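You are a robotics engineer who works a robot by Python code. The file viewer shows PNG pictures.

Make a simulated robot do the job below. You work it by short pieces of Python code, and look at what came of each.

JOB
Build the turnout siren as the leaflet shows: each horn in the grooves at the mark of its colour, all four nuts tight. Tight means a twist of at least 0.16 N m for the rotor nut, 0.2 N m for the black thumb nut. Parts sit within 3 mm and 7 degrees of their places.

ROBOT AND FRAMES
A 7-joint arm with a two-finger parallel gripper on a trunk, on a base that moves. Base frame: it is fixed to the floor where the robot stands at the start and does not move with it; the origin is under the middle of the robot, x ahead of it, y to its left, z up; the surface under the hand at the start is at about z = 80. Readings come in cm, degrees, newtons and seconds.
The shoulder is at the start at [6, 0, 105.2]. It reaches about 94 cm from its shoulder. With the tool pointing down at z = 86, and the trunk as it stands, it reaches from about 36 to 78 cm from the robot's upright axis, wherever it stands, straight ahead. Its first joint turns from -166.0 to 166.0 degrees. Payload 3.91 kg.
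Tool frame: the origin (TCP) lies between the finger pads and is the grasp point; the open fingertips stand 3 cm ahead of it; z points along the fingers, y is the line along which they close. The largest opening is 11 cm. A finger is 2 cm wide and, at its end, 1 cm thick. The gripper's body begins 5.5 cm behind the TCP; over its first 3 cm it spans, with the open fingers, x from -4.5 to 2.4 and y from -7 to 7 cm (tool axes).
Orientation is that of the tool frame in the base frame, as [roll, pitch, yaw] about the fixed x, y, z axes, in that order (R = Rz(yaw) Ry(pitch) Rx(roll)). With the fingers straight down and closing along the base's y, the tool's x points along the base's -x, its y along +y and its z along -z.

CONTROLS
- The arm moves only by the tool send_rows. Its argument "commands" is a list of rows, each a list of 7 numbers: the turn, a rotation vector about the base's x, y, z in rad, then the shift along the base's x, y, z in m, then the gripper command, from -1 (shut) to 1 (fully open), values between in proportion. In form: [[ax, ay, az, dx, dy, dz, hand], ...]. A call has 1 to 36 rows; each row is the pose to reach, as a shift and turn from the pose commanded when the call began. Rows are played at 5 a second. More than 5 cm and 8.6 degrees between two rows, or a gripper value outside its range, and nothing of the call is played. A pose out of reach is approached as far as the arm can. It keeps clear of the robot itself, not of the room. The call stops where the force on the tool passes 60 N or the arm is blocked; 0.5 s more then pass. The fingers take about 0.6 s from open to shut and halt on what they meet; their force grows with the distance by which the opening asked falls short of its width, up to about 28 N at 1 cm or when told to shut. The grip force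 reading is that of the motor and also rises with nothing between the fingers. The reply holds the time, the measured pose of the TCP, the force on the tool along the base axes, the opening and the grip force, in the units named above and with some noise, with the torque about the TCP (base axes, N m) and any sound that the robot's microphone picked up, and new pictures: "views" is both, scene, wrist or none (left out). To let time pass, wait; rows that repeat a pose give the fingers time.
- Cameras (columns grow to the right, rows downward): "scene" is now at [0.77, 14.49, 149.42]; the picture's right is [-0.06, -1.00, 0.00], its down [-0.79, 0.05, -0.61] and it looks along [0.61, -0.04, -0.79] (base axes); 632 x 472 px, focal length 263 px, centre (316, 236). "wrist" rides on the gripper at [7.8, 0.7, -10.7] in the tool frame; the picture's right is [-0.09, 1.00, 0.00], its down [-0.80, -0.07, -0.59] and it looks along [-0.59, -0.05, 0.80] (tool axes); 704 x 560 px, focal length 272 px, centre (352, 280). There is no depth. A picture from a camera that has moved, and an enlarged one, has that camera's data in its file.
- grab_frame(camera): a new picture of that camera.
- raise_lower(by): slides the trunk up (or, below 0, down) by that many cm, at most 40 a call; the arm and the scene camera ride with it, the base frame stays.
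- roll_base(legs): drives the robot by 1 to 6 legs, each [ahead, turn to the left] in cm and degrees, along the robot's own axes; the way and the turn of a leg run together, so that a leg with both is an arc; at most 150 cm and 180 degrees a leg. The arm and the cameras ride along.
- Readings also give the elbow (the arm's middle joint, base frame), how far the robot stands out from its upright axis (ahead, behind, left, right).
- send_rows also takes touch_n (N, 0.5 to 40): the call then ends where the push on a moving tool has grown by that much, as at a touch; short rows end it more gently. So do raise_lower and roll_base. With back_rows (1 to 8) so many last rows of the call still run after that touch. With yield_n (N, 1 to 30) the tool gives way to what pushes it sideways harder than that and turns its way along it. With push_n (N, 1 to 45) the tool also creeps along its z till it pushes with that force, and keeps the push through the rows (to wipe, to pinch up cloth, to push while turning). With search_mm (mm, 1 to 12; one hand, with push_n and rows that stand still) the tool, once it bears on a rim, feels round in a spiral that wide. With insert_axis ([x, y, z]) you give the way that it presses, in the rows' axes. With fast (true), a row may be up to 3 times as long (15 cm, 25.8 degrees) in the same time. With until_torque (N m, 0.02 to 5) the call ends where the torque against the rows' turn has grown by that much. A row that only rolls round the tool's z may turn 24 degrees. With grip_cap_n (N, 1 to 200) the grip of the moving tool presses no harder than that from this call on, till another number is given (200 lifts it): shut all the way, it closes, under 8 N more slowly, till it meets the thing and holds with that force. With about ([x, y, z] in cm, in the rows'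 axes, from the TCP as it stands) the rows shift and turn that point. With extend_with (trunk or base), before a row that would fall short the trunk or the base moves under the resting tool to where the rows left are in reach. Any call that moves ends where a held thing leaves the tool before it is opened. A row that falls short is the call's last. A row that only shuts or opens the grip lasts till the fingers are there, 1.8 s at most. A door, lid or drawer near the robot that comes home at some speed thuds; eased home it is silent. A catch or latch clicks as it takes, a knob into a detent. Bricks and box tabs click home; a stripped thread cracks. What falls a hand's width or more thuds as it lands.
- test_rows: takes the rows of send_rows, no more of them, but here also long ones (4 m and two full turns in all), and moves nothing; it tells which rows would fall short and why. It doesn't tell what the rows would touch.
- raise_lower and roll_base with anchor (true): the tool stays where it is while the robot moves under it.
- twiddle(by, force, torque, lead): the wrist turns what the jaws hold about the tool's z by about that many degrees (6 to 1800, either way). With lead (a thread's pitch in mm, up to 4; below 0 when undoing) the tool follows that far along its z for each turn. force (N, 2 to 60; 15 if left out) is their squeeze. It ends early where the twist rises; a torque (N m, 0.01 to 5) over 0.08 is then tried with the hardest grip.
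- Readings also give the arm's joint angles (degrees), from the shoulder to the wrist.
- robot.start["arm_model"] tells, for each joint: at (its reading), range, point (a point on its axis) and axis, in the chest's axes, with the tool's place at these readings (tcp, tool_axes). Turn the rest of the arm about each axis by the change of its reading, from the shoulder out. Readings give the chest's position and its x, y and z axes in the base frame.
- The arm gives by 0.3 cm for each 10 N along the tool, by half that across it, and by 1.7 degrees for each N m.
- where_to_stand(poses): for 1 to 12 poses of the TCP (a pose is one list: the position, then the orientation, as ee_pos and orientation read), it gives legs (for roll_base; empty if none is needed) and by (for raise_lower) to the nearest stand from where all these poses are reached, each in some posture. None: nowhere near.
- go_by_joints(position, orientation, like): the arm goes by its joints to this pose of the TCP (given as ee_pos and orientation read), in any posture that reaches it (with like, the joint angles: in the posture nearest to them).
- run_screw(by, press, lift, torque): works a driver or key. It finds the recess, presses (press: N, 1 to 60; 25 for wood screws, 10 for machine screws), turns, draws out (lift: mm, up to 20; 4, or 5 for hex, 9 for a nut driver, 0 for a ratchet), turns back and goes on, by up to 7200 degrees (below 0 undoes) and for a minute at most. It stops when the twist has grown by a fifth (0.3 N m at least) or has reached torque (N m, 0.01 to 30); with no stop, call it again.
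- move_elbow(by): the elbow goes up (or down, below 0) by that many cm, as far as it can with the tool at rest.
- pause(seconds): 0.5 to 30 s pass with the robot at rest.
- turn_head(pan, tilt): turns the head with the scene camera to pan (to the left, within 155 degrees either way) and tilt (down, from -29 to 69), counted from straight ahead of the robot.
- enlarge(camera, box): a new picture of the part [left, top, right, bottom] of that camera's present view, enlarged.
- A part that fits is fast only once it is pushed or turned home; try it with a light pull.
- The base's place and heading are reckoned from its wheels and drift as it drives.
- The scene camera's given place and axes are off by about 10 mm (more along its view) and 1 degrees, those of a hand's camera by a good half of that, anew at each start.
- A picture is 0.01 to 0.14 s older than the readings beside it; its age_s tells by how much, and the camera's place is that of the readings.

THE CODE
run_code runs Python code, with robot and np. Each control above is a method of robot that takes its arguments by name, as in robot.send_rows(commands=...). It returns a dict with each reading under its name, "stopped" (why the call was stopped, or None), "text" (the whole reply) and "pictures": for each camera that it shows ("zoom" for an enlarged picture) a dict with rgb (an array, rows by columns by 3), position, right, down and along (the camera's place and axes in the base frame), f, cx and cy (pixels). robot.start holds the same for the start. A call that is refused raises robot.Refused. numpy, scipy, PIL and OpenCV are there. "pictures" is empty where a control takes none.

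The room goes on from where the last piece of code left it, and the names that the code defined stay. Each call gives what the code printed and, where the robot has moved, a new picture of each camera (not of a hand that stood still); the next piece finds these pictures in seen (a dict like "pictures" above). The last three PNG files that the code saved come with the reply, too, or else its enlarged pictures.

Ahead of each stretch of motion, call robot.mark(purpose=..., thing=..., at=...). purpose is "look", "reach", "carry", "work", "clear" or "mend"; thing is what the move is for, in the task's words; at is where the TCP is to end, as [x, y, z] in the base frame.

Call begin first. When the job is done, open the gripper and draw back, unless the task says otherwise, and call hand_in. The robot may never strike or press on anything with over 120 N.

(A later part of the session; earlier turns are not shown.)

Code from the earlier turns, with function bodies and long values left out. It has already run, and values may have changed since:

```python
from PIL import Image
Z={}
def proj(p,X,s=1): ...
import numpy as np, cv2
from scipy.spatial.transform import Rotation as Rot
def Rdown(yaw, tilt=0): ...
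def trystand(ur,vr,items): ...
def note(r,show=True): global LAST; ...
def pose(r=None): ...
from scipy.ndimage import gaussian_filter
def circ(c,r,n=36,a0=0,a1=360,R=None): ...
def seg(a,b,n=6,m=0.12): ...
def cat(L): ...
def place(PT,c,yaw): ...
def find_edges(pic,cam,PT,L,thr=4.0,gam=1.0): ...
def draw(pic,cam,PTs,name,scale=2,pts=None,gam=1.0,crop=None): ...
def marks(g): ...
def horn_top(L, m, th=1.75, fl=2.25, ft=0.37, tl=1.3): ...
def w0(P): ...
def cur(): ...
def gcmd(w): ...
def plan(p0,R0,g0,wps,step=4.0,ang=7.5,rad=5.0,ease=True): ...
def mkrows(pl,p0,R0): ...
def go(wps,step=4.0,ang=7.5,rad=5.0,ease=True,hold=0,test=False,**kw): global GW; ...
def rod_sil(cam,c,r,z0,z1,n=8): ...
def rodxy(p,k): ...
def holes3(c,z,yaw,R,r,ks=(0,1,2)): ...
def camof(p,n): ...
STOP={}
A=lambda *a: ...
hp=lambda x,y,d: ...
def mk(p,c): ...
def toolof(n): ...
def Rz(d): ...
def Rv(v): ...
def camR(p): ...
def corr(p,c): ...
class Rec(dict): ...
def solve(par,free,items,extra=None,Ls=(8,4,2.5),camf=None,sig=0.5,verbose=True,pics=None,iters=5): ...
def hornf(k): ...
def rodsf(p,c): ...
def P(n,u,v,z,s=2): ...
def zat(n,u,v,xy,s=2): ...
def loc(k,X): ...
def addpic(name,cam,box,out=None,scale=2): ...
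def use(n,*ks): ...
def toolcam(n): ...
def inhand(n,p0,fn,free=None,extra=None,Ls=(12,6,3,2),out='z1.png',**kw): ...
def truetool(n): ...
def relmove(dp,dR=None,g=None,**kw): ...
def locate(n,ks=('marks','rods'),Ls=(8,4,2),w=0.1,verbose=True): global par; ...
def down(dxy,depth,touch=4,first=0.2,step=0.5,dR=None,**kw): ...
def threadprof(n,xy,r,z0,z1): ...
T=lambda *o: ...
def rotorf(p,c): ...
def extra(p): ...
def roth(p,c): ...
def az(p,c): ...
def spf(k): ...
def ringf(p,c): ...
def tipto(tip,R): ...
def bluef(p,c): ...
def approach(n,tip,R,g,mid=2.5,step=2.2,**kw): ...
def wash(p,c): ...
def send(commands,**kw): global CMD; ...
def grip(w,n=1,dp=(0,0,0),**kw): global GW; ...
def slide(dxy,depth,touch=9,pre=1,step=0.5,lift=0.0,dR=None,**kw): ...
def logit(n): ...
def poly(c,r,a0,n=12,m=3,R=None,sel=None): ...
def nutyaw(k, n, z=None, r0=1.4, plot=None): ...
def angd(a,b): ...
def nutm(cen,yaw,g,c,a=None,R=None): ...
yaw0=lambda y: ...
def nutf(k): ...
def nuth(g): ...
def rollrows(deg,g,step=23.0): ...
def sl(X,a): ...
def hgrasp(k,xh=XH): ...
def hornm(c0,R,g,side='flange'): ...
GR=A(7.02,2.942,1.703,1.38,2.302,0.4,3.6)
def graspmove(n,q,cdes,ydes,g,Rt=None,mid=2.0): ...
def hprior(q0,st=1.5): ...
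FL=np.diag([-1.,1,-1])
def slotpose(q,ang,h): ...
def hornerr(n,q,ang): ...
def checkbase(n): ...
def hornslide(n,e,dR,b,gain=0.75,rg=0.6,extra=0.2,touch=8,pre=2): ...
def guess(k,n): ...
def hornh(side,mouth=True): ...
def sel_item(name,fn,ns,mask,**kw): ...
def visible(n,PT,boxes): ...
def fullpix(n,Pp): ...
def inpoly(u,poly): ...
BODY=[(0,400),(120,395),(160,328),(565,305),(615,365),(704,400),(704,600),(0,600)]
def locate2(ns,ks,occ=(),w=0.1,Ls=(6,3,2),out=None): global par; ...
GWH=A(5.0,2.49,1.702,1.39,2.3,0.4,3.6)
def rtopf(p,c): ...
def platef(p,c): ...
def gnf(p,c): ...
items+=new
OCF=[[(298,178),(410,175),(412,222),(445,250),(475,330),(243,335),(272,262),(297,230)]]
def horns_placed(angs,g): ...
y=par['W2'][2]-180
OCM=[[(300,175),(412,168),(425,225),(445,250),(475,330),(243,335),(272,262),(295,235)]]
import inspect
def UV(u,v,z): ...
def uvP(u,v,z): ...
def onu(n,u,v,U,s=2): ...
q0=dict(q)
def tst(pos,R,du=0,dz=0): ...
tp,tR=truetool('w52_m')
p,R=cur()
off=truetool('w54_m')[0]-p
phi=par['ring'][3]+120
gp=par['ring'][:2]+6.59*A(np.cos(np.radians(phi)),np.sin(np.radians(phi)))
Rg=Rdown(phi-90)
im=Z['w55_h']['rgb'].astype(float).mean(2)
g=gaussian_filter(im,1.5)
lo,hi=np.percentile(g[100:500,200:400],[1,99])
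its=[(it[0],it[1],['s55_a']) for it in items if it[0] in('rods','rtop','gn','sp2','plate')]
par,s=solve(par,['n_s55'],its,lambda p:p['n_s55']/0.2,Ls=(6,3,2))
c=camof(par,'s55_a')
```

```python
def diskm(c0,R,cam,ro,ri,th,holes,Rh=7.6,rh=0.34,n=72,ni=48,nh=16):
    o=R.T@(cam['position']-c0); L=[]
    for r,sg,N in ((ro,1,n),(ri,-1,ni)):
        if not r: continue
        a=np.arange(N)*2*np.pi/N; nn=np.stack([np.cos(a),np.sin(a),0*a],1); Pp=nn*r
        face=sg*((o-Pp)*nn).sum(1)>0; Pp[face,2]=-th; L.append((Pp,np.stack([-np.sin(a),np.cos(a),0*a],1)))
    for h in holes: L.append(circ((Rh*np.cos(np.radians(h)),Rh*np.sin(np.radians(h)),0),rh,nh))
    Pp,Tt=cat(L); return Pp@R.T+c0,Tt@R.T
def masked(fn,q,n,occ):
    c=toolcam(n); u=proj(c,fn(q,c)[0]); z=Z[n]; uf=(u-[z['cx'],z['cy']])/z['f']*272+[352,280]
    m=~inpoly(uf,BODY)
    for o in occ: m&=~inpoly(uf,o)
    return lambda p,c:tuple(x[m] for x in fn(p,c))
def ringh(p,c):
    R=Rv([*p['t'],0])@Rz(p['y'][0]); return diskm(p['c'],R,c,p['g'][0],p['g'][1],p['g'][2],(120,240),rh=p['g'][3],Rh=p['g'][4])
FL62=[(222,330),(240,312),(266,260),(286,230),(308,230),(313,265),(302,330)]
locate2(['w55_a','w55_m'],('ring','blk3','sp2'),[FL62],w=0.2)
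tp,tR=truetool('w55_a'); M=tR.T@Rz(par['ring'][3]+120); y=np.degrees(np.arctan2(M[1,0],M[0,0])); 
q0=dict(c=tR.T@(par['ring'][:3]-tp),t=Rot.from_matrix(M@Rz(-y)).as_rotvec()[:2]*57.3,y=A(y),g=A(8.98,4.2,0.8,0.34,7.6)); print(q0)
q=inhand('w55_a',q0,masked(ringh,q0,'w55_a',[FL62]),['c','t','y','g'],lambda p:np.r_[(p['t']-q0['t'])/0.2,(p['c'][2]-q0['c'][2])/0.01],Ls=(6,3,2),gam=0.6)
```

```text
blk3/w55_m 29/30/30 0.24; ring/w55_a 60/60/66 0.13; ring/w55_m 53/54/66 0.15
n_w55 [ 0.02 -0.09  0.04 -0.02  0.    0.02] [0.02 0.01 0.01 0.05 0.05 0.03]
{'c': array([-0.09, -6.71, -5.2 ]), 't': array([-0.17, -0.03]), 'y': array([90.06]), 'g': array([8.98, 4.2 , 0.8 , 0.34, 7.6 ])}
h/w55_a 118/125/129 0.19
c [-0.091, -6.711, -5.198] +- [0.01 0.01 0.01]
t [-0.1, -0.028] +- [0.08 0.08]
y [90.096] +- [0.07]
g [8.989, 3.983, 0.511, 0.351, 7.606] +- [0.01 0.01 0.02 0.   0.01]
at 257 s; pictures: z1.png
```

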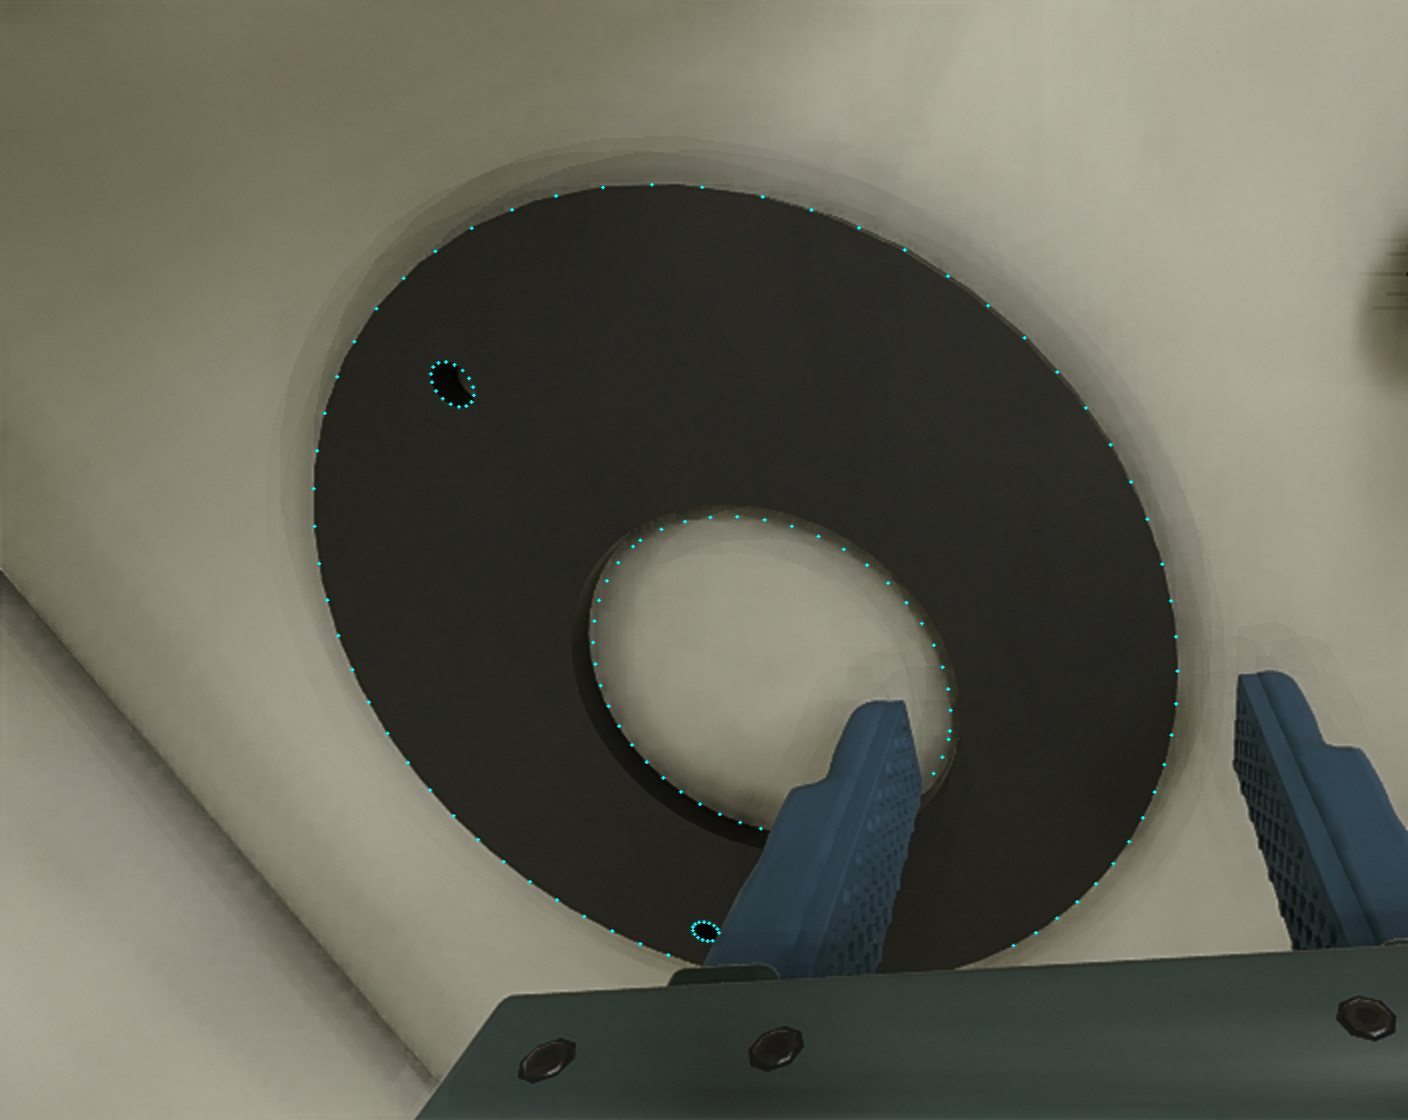

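```python
q['g']=A(8.99,4.2,0.8,0.35,7.6)
p,R=cur(); d=tR@(q['c']-A(0,-6.62,-2.39)); print(d)
robot.mark(purpose='reach',thing='black ring',at=[float(x) for x in p+d])
go([(p+[d[0],d[1],d[2]+1.6],R,6.0),(p+d,R,5.8)],step=1.6,rad=0.8,touch_n=6)
addpic('w56_a','wrist',[0,0,470,374])
q0=dict(q); q0['c']=A(0,-6.62,-2.39)
FL58=[(228,330),(244,312),(268,260),(288,230),(311,230),(315,265),(304,330)]
q=inhand('w56_a',q0,masked(ringh,q0,'w56_a',[FL58]),['c','t','y'],lambda p:(p['t']-q0['t'])/0.2,Ls=(12,6,3,2),gam=0.4)
```

```text
[ 0.1  -0.08 -2.81]
t 258.3 stopped: None pos [72.19, 41.04, 83.07] ori [179.9, -0.3, -79.7] F [-0.7, 0.4, -0.1] T [0.02, 0.01, 0.02] open 5.76 ff 0.0
   > joints allow a turn about the tool's z of: [280.0, -130.0]
   at [72.35 40.97 83.09] err [ 0.27 -0.3  -0.18] rot err [-0.05  0.11 -0.05] j [-8.3, 59.3, 12.2, 76.1, -14.8, 46.3, -65.0] rows 4
h/w56_a 92/98/104 0.20
c [0.198, -6.476, -2.256] +- [0.   0.   0.01]
t [-0.139, -0.096] +- [0.06 0.07]
y [90.137] +- [0.07]
g [8.99, 4.2, 0.8, 0.35, 7.6] +- None
at 258 s; pictures: scene, wrist, z1.png
```

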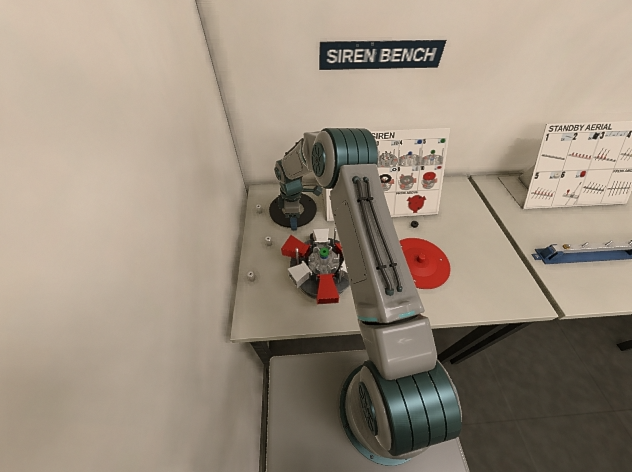

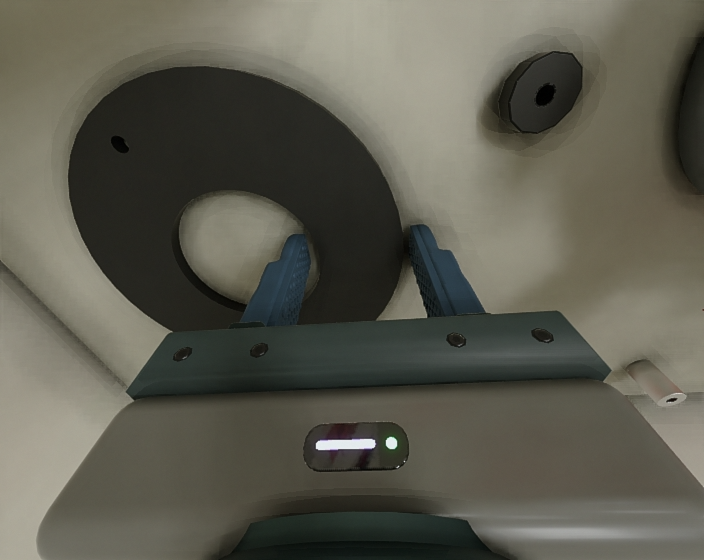

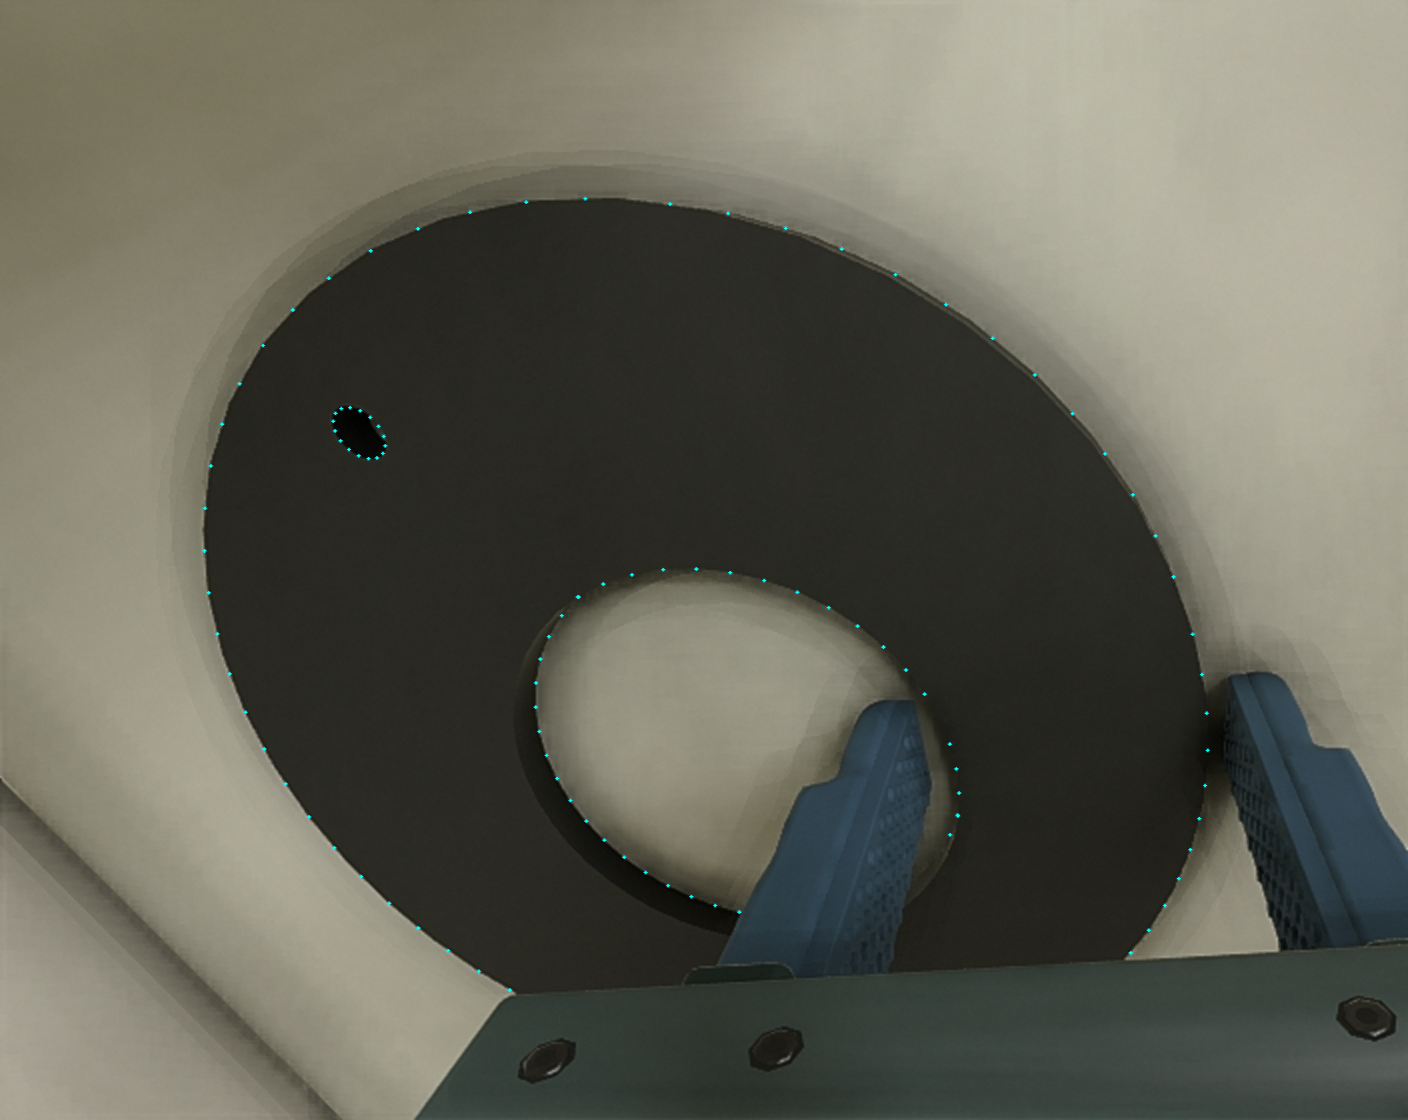

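```python
d=tR@A(0.16,0.08,0.05)/100
r=send([[0,0,0,*map(float,d),gcmd(5.5)],[0,0,0,*map(float,d),gcmd(5.2)],[0,0,0,*map(float,d),-1]]); GW=0; note(r)
addpic('w57_a','wrist',[0,0,470,374])
q0=dict(q); q0['c']=q['c']-A(0.16,0.08,0.05)
FL48=[(240,330),(254,312),(274,260),(294,230),(320,230),(324,265),(316,330)]; FR48=[(396,222),(424,220),(445,250),(480,330),(408,330),(396,262)]
q=inhand('w57_a',q0,masked(ringh,q0,'w57_a',[FL48,FR48]),['c','t','y'],lambda p:(p['t']-q0['t'])/1.0,Ls=(12,6,3,2),gam=0.4)
```

```text
t 259.5 stopped: None pos [72.09, 41.19, 83.22] ori [179.8, -0.3, -79.8] F [0.1, -0.2, -0.4] T [-0.08, -0.07, -0.03] open 4.73 ff 27.9
   > mean force: [-0.17, -0.28, 0.08]
   > joints allow a turn about the tool's z of: [280.0, -130.0]
h/w57_a 85/89/92 0.19
c [0.076, -6.611, -2.355] +- [0.   0.01 0.01]
t [-0.121, -0.191] +- [0.07 0.08]
y [90.185] +- [0.07]
g [8.99, 4.2, 0.8, 0.35, 7.6] +- None
at 260 s; pictures: scene, wrist, z1.png
```

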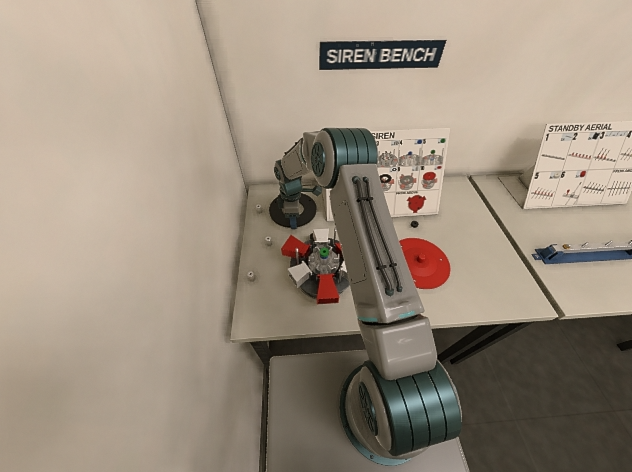

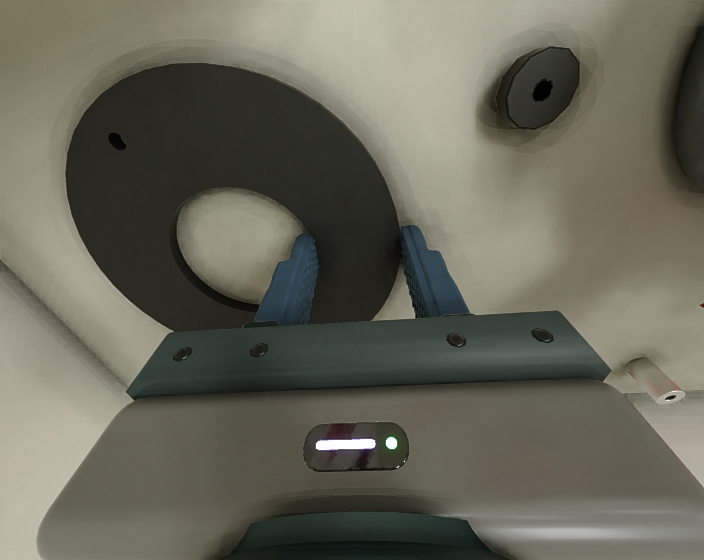

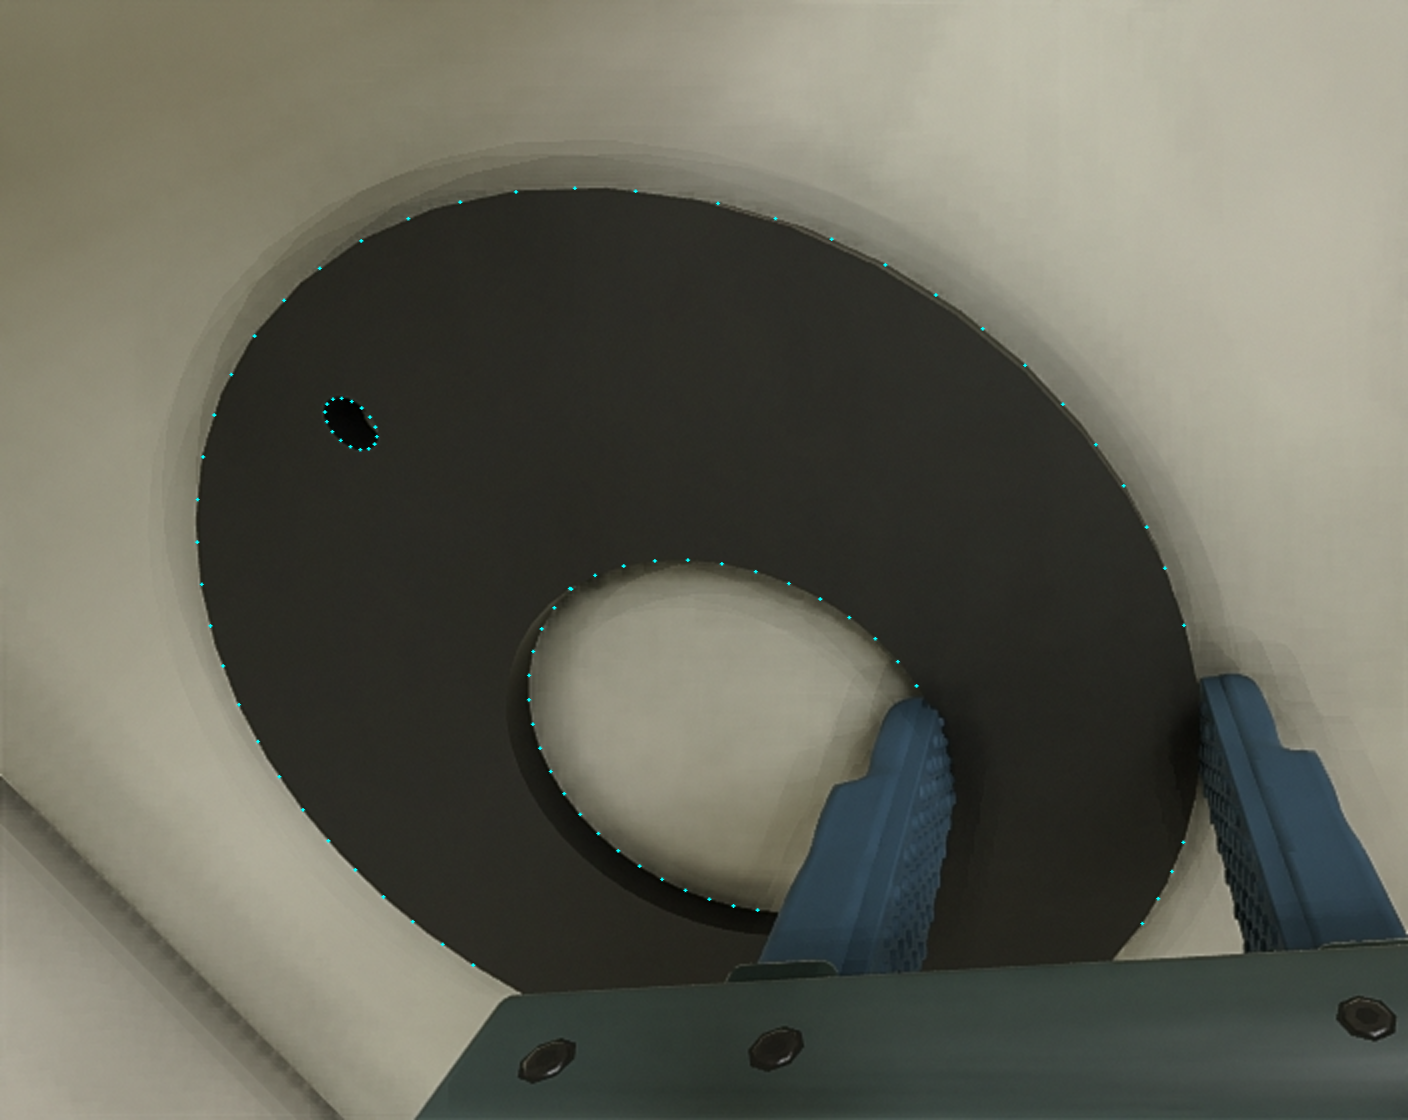

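```python
ZR=par['sc'][2]+8.63
def diskpose(q,kang,zb,th):
    """tool pose that puts the held disk centred on the siren, its hole 0 toward kang (plate angle), its bottom at zb"""
    Rs=Rz(par['syaw'][0]+kang); o=A(*par['sc'][:2],zb+th); Rh=Rv([*q['t'],0])@Rz(q['y'][0]); Rf=Rs@Rh.T
    return o-Rf@q['c'],Rf@FL
print(par['rod'],par['syaw'])
KA=par['rod'][1]+120
ph,Rh_=diskpose(q,KA,ZR+1.2,0.8); print(ph,Rot.from_matrix(Rh_).as_euler('xyz',degrees=True))
p,R=cur()
def viac(cxy,z,yaw):
    Rr=Rdown(yaw); return A(*cxy,z)-(Rr@FL)@A(q['c'][0],q['c'][1],0),Rr,0
robot.mark(purpose='carry',thing='black ring',at=[float(x) for x in diskpose(q,KA,89.81,0.8)[0]])
go([(p+A(0,0,9),R,0,4.0),(*viac((73,39.8),101.5,78),5),(*viac((62,34),102.0,40),5),(ph+A(0,0,2.2),Rh_,0,2.0),(ph,Rh_,0)],step=3.6,ang=6.5)
addpic('w58_a','wrist',[0,0,470,374],out='z0.png'); addpic('w58_r','wrist',[300,0,704,322],out='z1.png'); addpic('s58_a','scene',[265,200,385,300],out='z2.png')
```

```text
[  7.6  -29.97   0.3 ] [10.31]
[50.64 34.97 99.21] [ 179.88   -0.19 -169.84]
t 263.9 stopped: None pos [50.74, 34.83, 99.14] ori [179.9, -0.3, -170.0] F [0.0, 0.0, -1.5] T [0.12, 0.04, -0.02] open 4.73 ff 27.9
   > joints allow a turn about the tool's z of: [210.0, -250.0]
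   at [50.8  34.99 99.18] err [ 0.16  0.03 -0.03] rot err [-0.    0.12 -0.05] j [-23.4, 17.4, -2.7, 123.1, 1.5, 39.9, 19.9] rows 20
at 264 s; pictures: scene, wrist, z0.png, z1.png, z2.png
```

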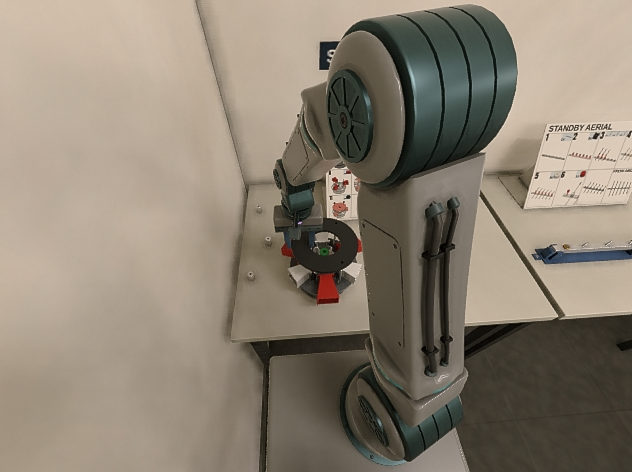

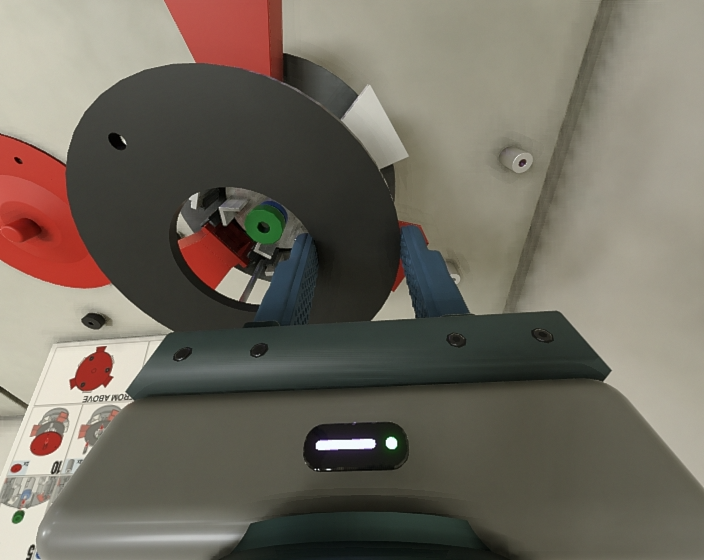

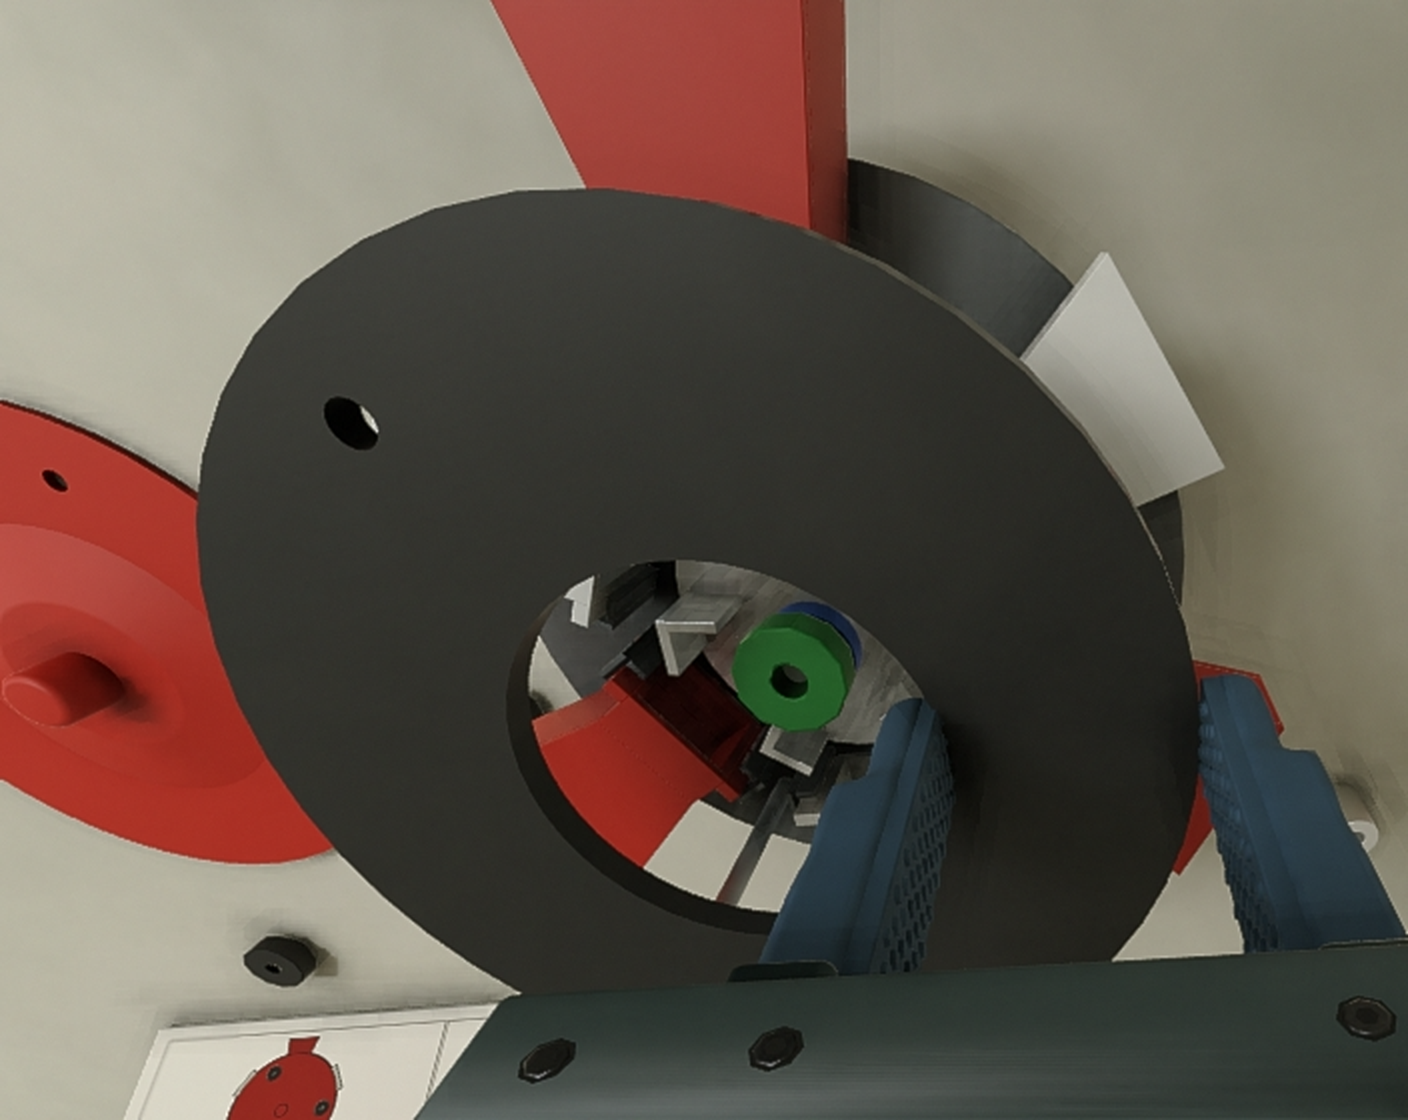

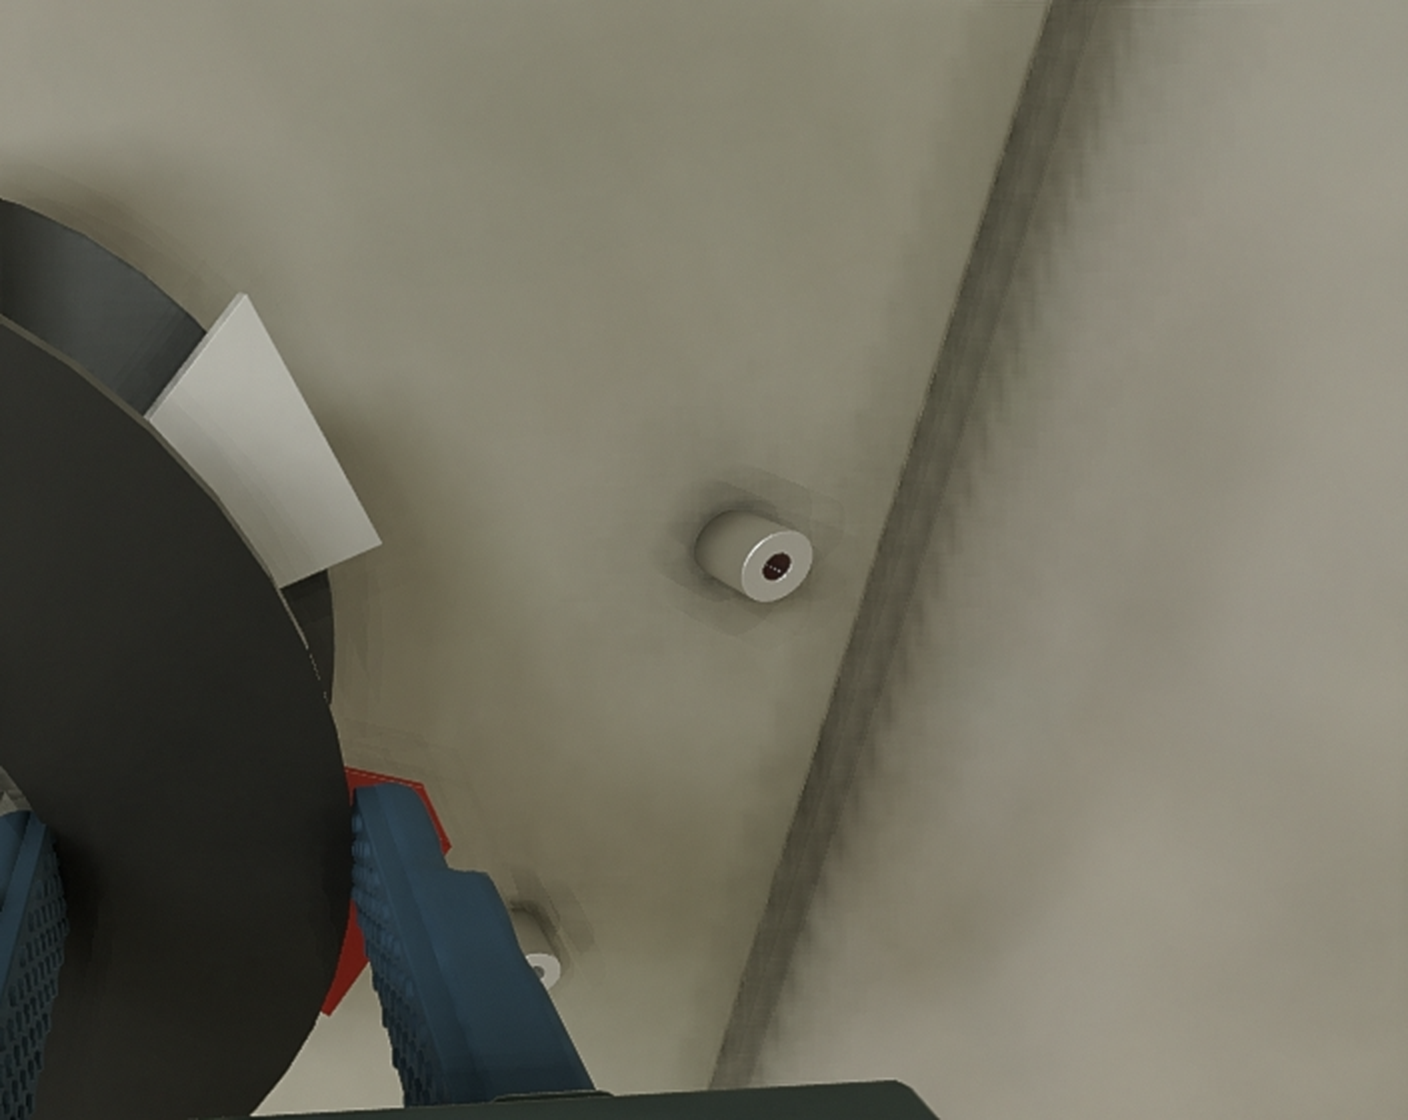

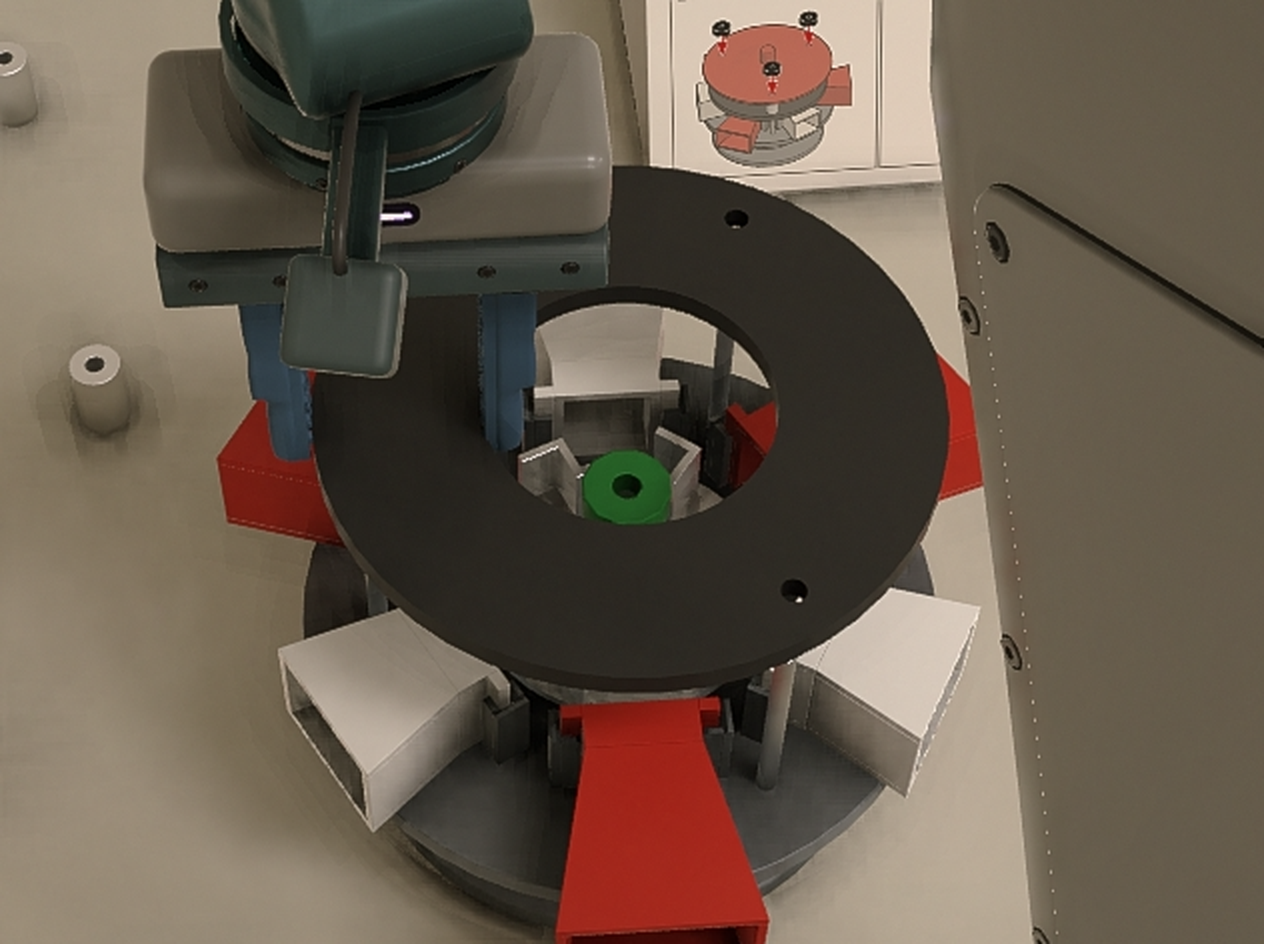

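```python
def hidden_by_disk(cpos,Pp,o,R,ro,ri,th,mg=0.12):
    h=np.zeros(len(Pp),bool); c=R.T@(cpos-o); X=(Pp-o)@R
    for z in (0,-th/2,-th):
        t=(z-c[2])/(X[:,2]-c[2]); Y=c+t[:,None]*(X-c); r=np.hypot(Y[:,0],Y[:,1]); h|=(t<1)&(r<ro+mg)&(r>ri-mg)
    return h
def heldpose(n,q):
    tp,tR=truetool(n); return tp+tR@q['c'],tR@Rv([*q['t'],0])@Rz(q['y'][0])
def locate3(ns,ks,occ,hid,w=0.15,Ls=(6,3,2),out=None,extra_items=()):
    global par
    k='n_'+STOP[ns[0]]; its=[]
    if k not in par: par[k]=np.zeros(6)
    for it in list(items)+list(extra_items):
        if it[0] not in ks: continue
        for n in ns:
            c=camof(par,n); Pp=it[1](par,c)[0]; m=~hid(c['position'],Pp)
            if n[0]=='w':
                u=fullpix(n,Pp); m&=~inpoly(u,BODY)
                for o in occ: m&=~inpoly(u,o)
            u=proj(c,Pp); H,W=Z[n]['rgb'].shape[:2]; m&=(u[:,0]>3)&(u[:,0]<W-3)&(u[:,1]>3)&(u[:,1]<H-3)
            if m.sum(): its.append(sel_item(it[0],it[1],[n],m,**(it[3] if len(it)>3 else {})))
    par,s=solve(par,[k],its,lambda p:p[k]/w,Ls=Ls); print(k,np.round(par[k],3),s[k])
    if out: c=camof(par,ns[0]); draw(Z[ns[0]],c,[it[1](par,c) for it in its if it[2]==[ns[0]]],out)
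def rodsfull(p,c): return cat([rod_sil(c,rodxy(p,k),0.3,p['sc'][2]+0.5,p['sc'][2]+7.2,24) for k in range(3)])
XI=[('rodsf',rodsfull)]
def diskerr(o,Rw,kang,th):
    es=[]
    for j in range(3):
        h=o+Rw@A(7.6*np.cos(np.radians(120*j)),7.6*np.sin(np.radians(120*j)),-th); k=(round((kang-par['rod'][1])/120)+j)%3
        es.append(h-A(*rodxy(par,k),ZR)); print('rod','BCA'[k],np.round(es[-1],3))
    dR=Rz(par['syaw'][0]+kang)@Rw.T; print('centre',np.round(np.mean(es,0),3),'turn needed',np.round(np.degrees(Rot.from_matrix(dR).as_rotvec()),2))
    return np.mean(es,0),dR,o+Rw@A(0,0,-th)
q=inhand('w58_a',q,masked(ringh,q,'w58_a',[FL48,FR48]),['c','t','y'],lambda p:(p['t']-q['t'])/1.0,Ls=(4,2),gam=0.4,out='z2.png')
o,Rw=heldpose('w58_a',q); hid=lambda c,Pp:hidden_by_disk(c,Pp,o,Rw,9.0,4.2,0.8)
addpic('w58_c','wrist',[170,170,330,310])
locate3(['w58_a','w58_r','w58_c'],('gn','sp3','lid','lidh','blk1','rodsf'),[FL48,FR48],hid,extra_items=XI,out='z0.png')
o,Rw=heldpose('w58_a',q); e,dR,b=diskerr(o,Rw,KA,0.8)
# scene camera
locate3(['s58_a'],('gn','sp2','rodsf'),[],hid,extra_items=XI)
def ringw(p,c):
    R=Rv([*p['t'],0])@Rz(p['y'][0]); return diskm(p['c'],R,c,8.99,4.2,0.8,(120,240),rh=0.35)
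yw=np.degrees(np.arctan2(Rw[1,0],Rw[0,0])); qs0=dict(c=o.copy(),t=np.degrees(Rot.from_matrix(Rw@Rz(-yw)).as_rotvec()[:2]),y=A(yw))
cs_=camof(par,'s58_a'); m=~inpoly(proj(cs_,ringw(qs0,cs_)[0])*2,[(140,30),(615,30),(615,300),(545,300),(545,460),(470,460),(470,310),(410,310),(410,385),(320,385),(320,470),(140,470)])
qs,s=solve(qs0,['c','y'],[sel_item('r',ringw,['s58_a'],m,gam=0.4)],lambda p:A((p['c'][2]-qs0['c'][2])/0.01),Ls=(5,2),camf=lambda p,n:cs_)
draw(Z['s58_a'],cs_,[ringw(qs,cs_),rodsfull(par,cs_)],'z1.png'); print('scene:'); diskerr(qs['c'],Rv([*qs['t'],0])@Rz(qs['y'][0]),KA,0.8)
```

```text
h/w58_a 84/86/92 0.25
c [0.077, -6.612, -2.358] +- [0.   0.01 0.01]
t [-0.139, -0.226] +- [0.07 0.08]
y [90.17] +- [0.07]
g [8.99, 4.2, 0.8, 0.35, 7.6] +- None
lidh/w58_a 14/14/14 0.25; lid/w58_a 12/12/13 0.08; blk1/w58_a 30/30/30 0.29; sp3/w58_r 28/28/28 0.12; gn/w58_a 34/36/36 0.24; gn/w58_c 30/33/36 0.48; rodsf/w58_a 40/41/42 0.24; rodsf/w58_c 41/41/42 0.25
n_w58 [ 0.02 -0.1   0.11 -0.07 -0.09  0.07] [0.01 0.01 0.01 0.02 0.01 0.01]
rod C [0.16 0.03 1.02]
rod A [0.12 0.04 1.03]
rod B [0.13 0.   1.03]
centre [0.14 0.02 1.03] turn needed [ 0.04 -0.01  0.17]
sp2/s58_a 28/28/28 0.20; gn/s58_a 31/33/33 0.22; rodsf/s58_a 74/82/82 0.13
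n_s58 [-0.08 -0.02  0.07  0.03  0.03 -0.06] [0.07 0.08 0.05 0.06 0.05 0.05]
r/s58_a 111/116/121 0.22
scene:
rod C [0.19 0.07 1.02]
rod A [0.16 0.08 1.03]
rod B [0.17 0.06 1.02]
centre [0.17 0.07 1.02] turn needed [ 0.04 -0.01  0.12]
at 264 s; pictures: z2.png, z0.png, z1.png
```

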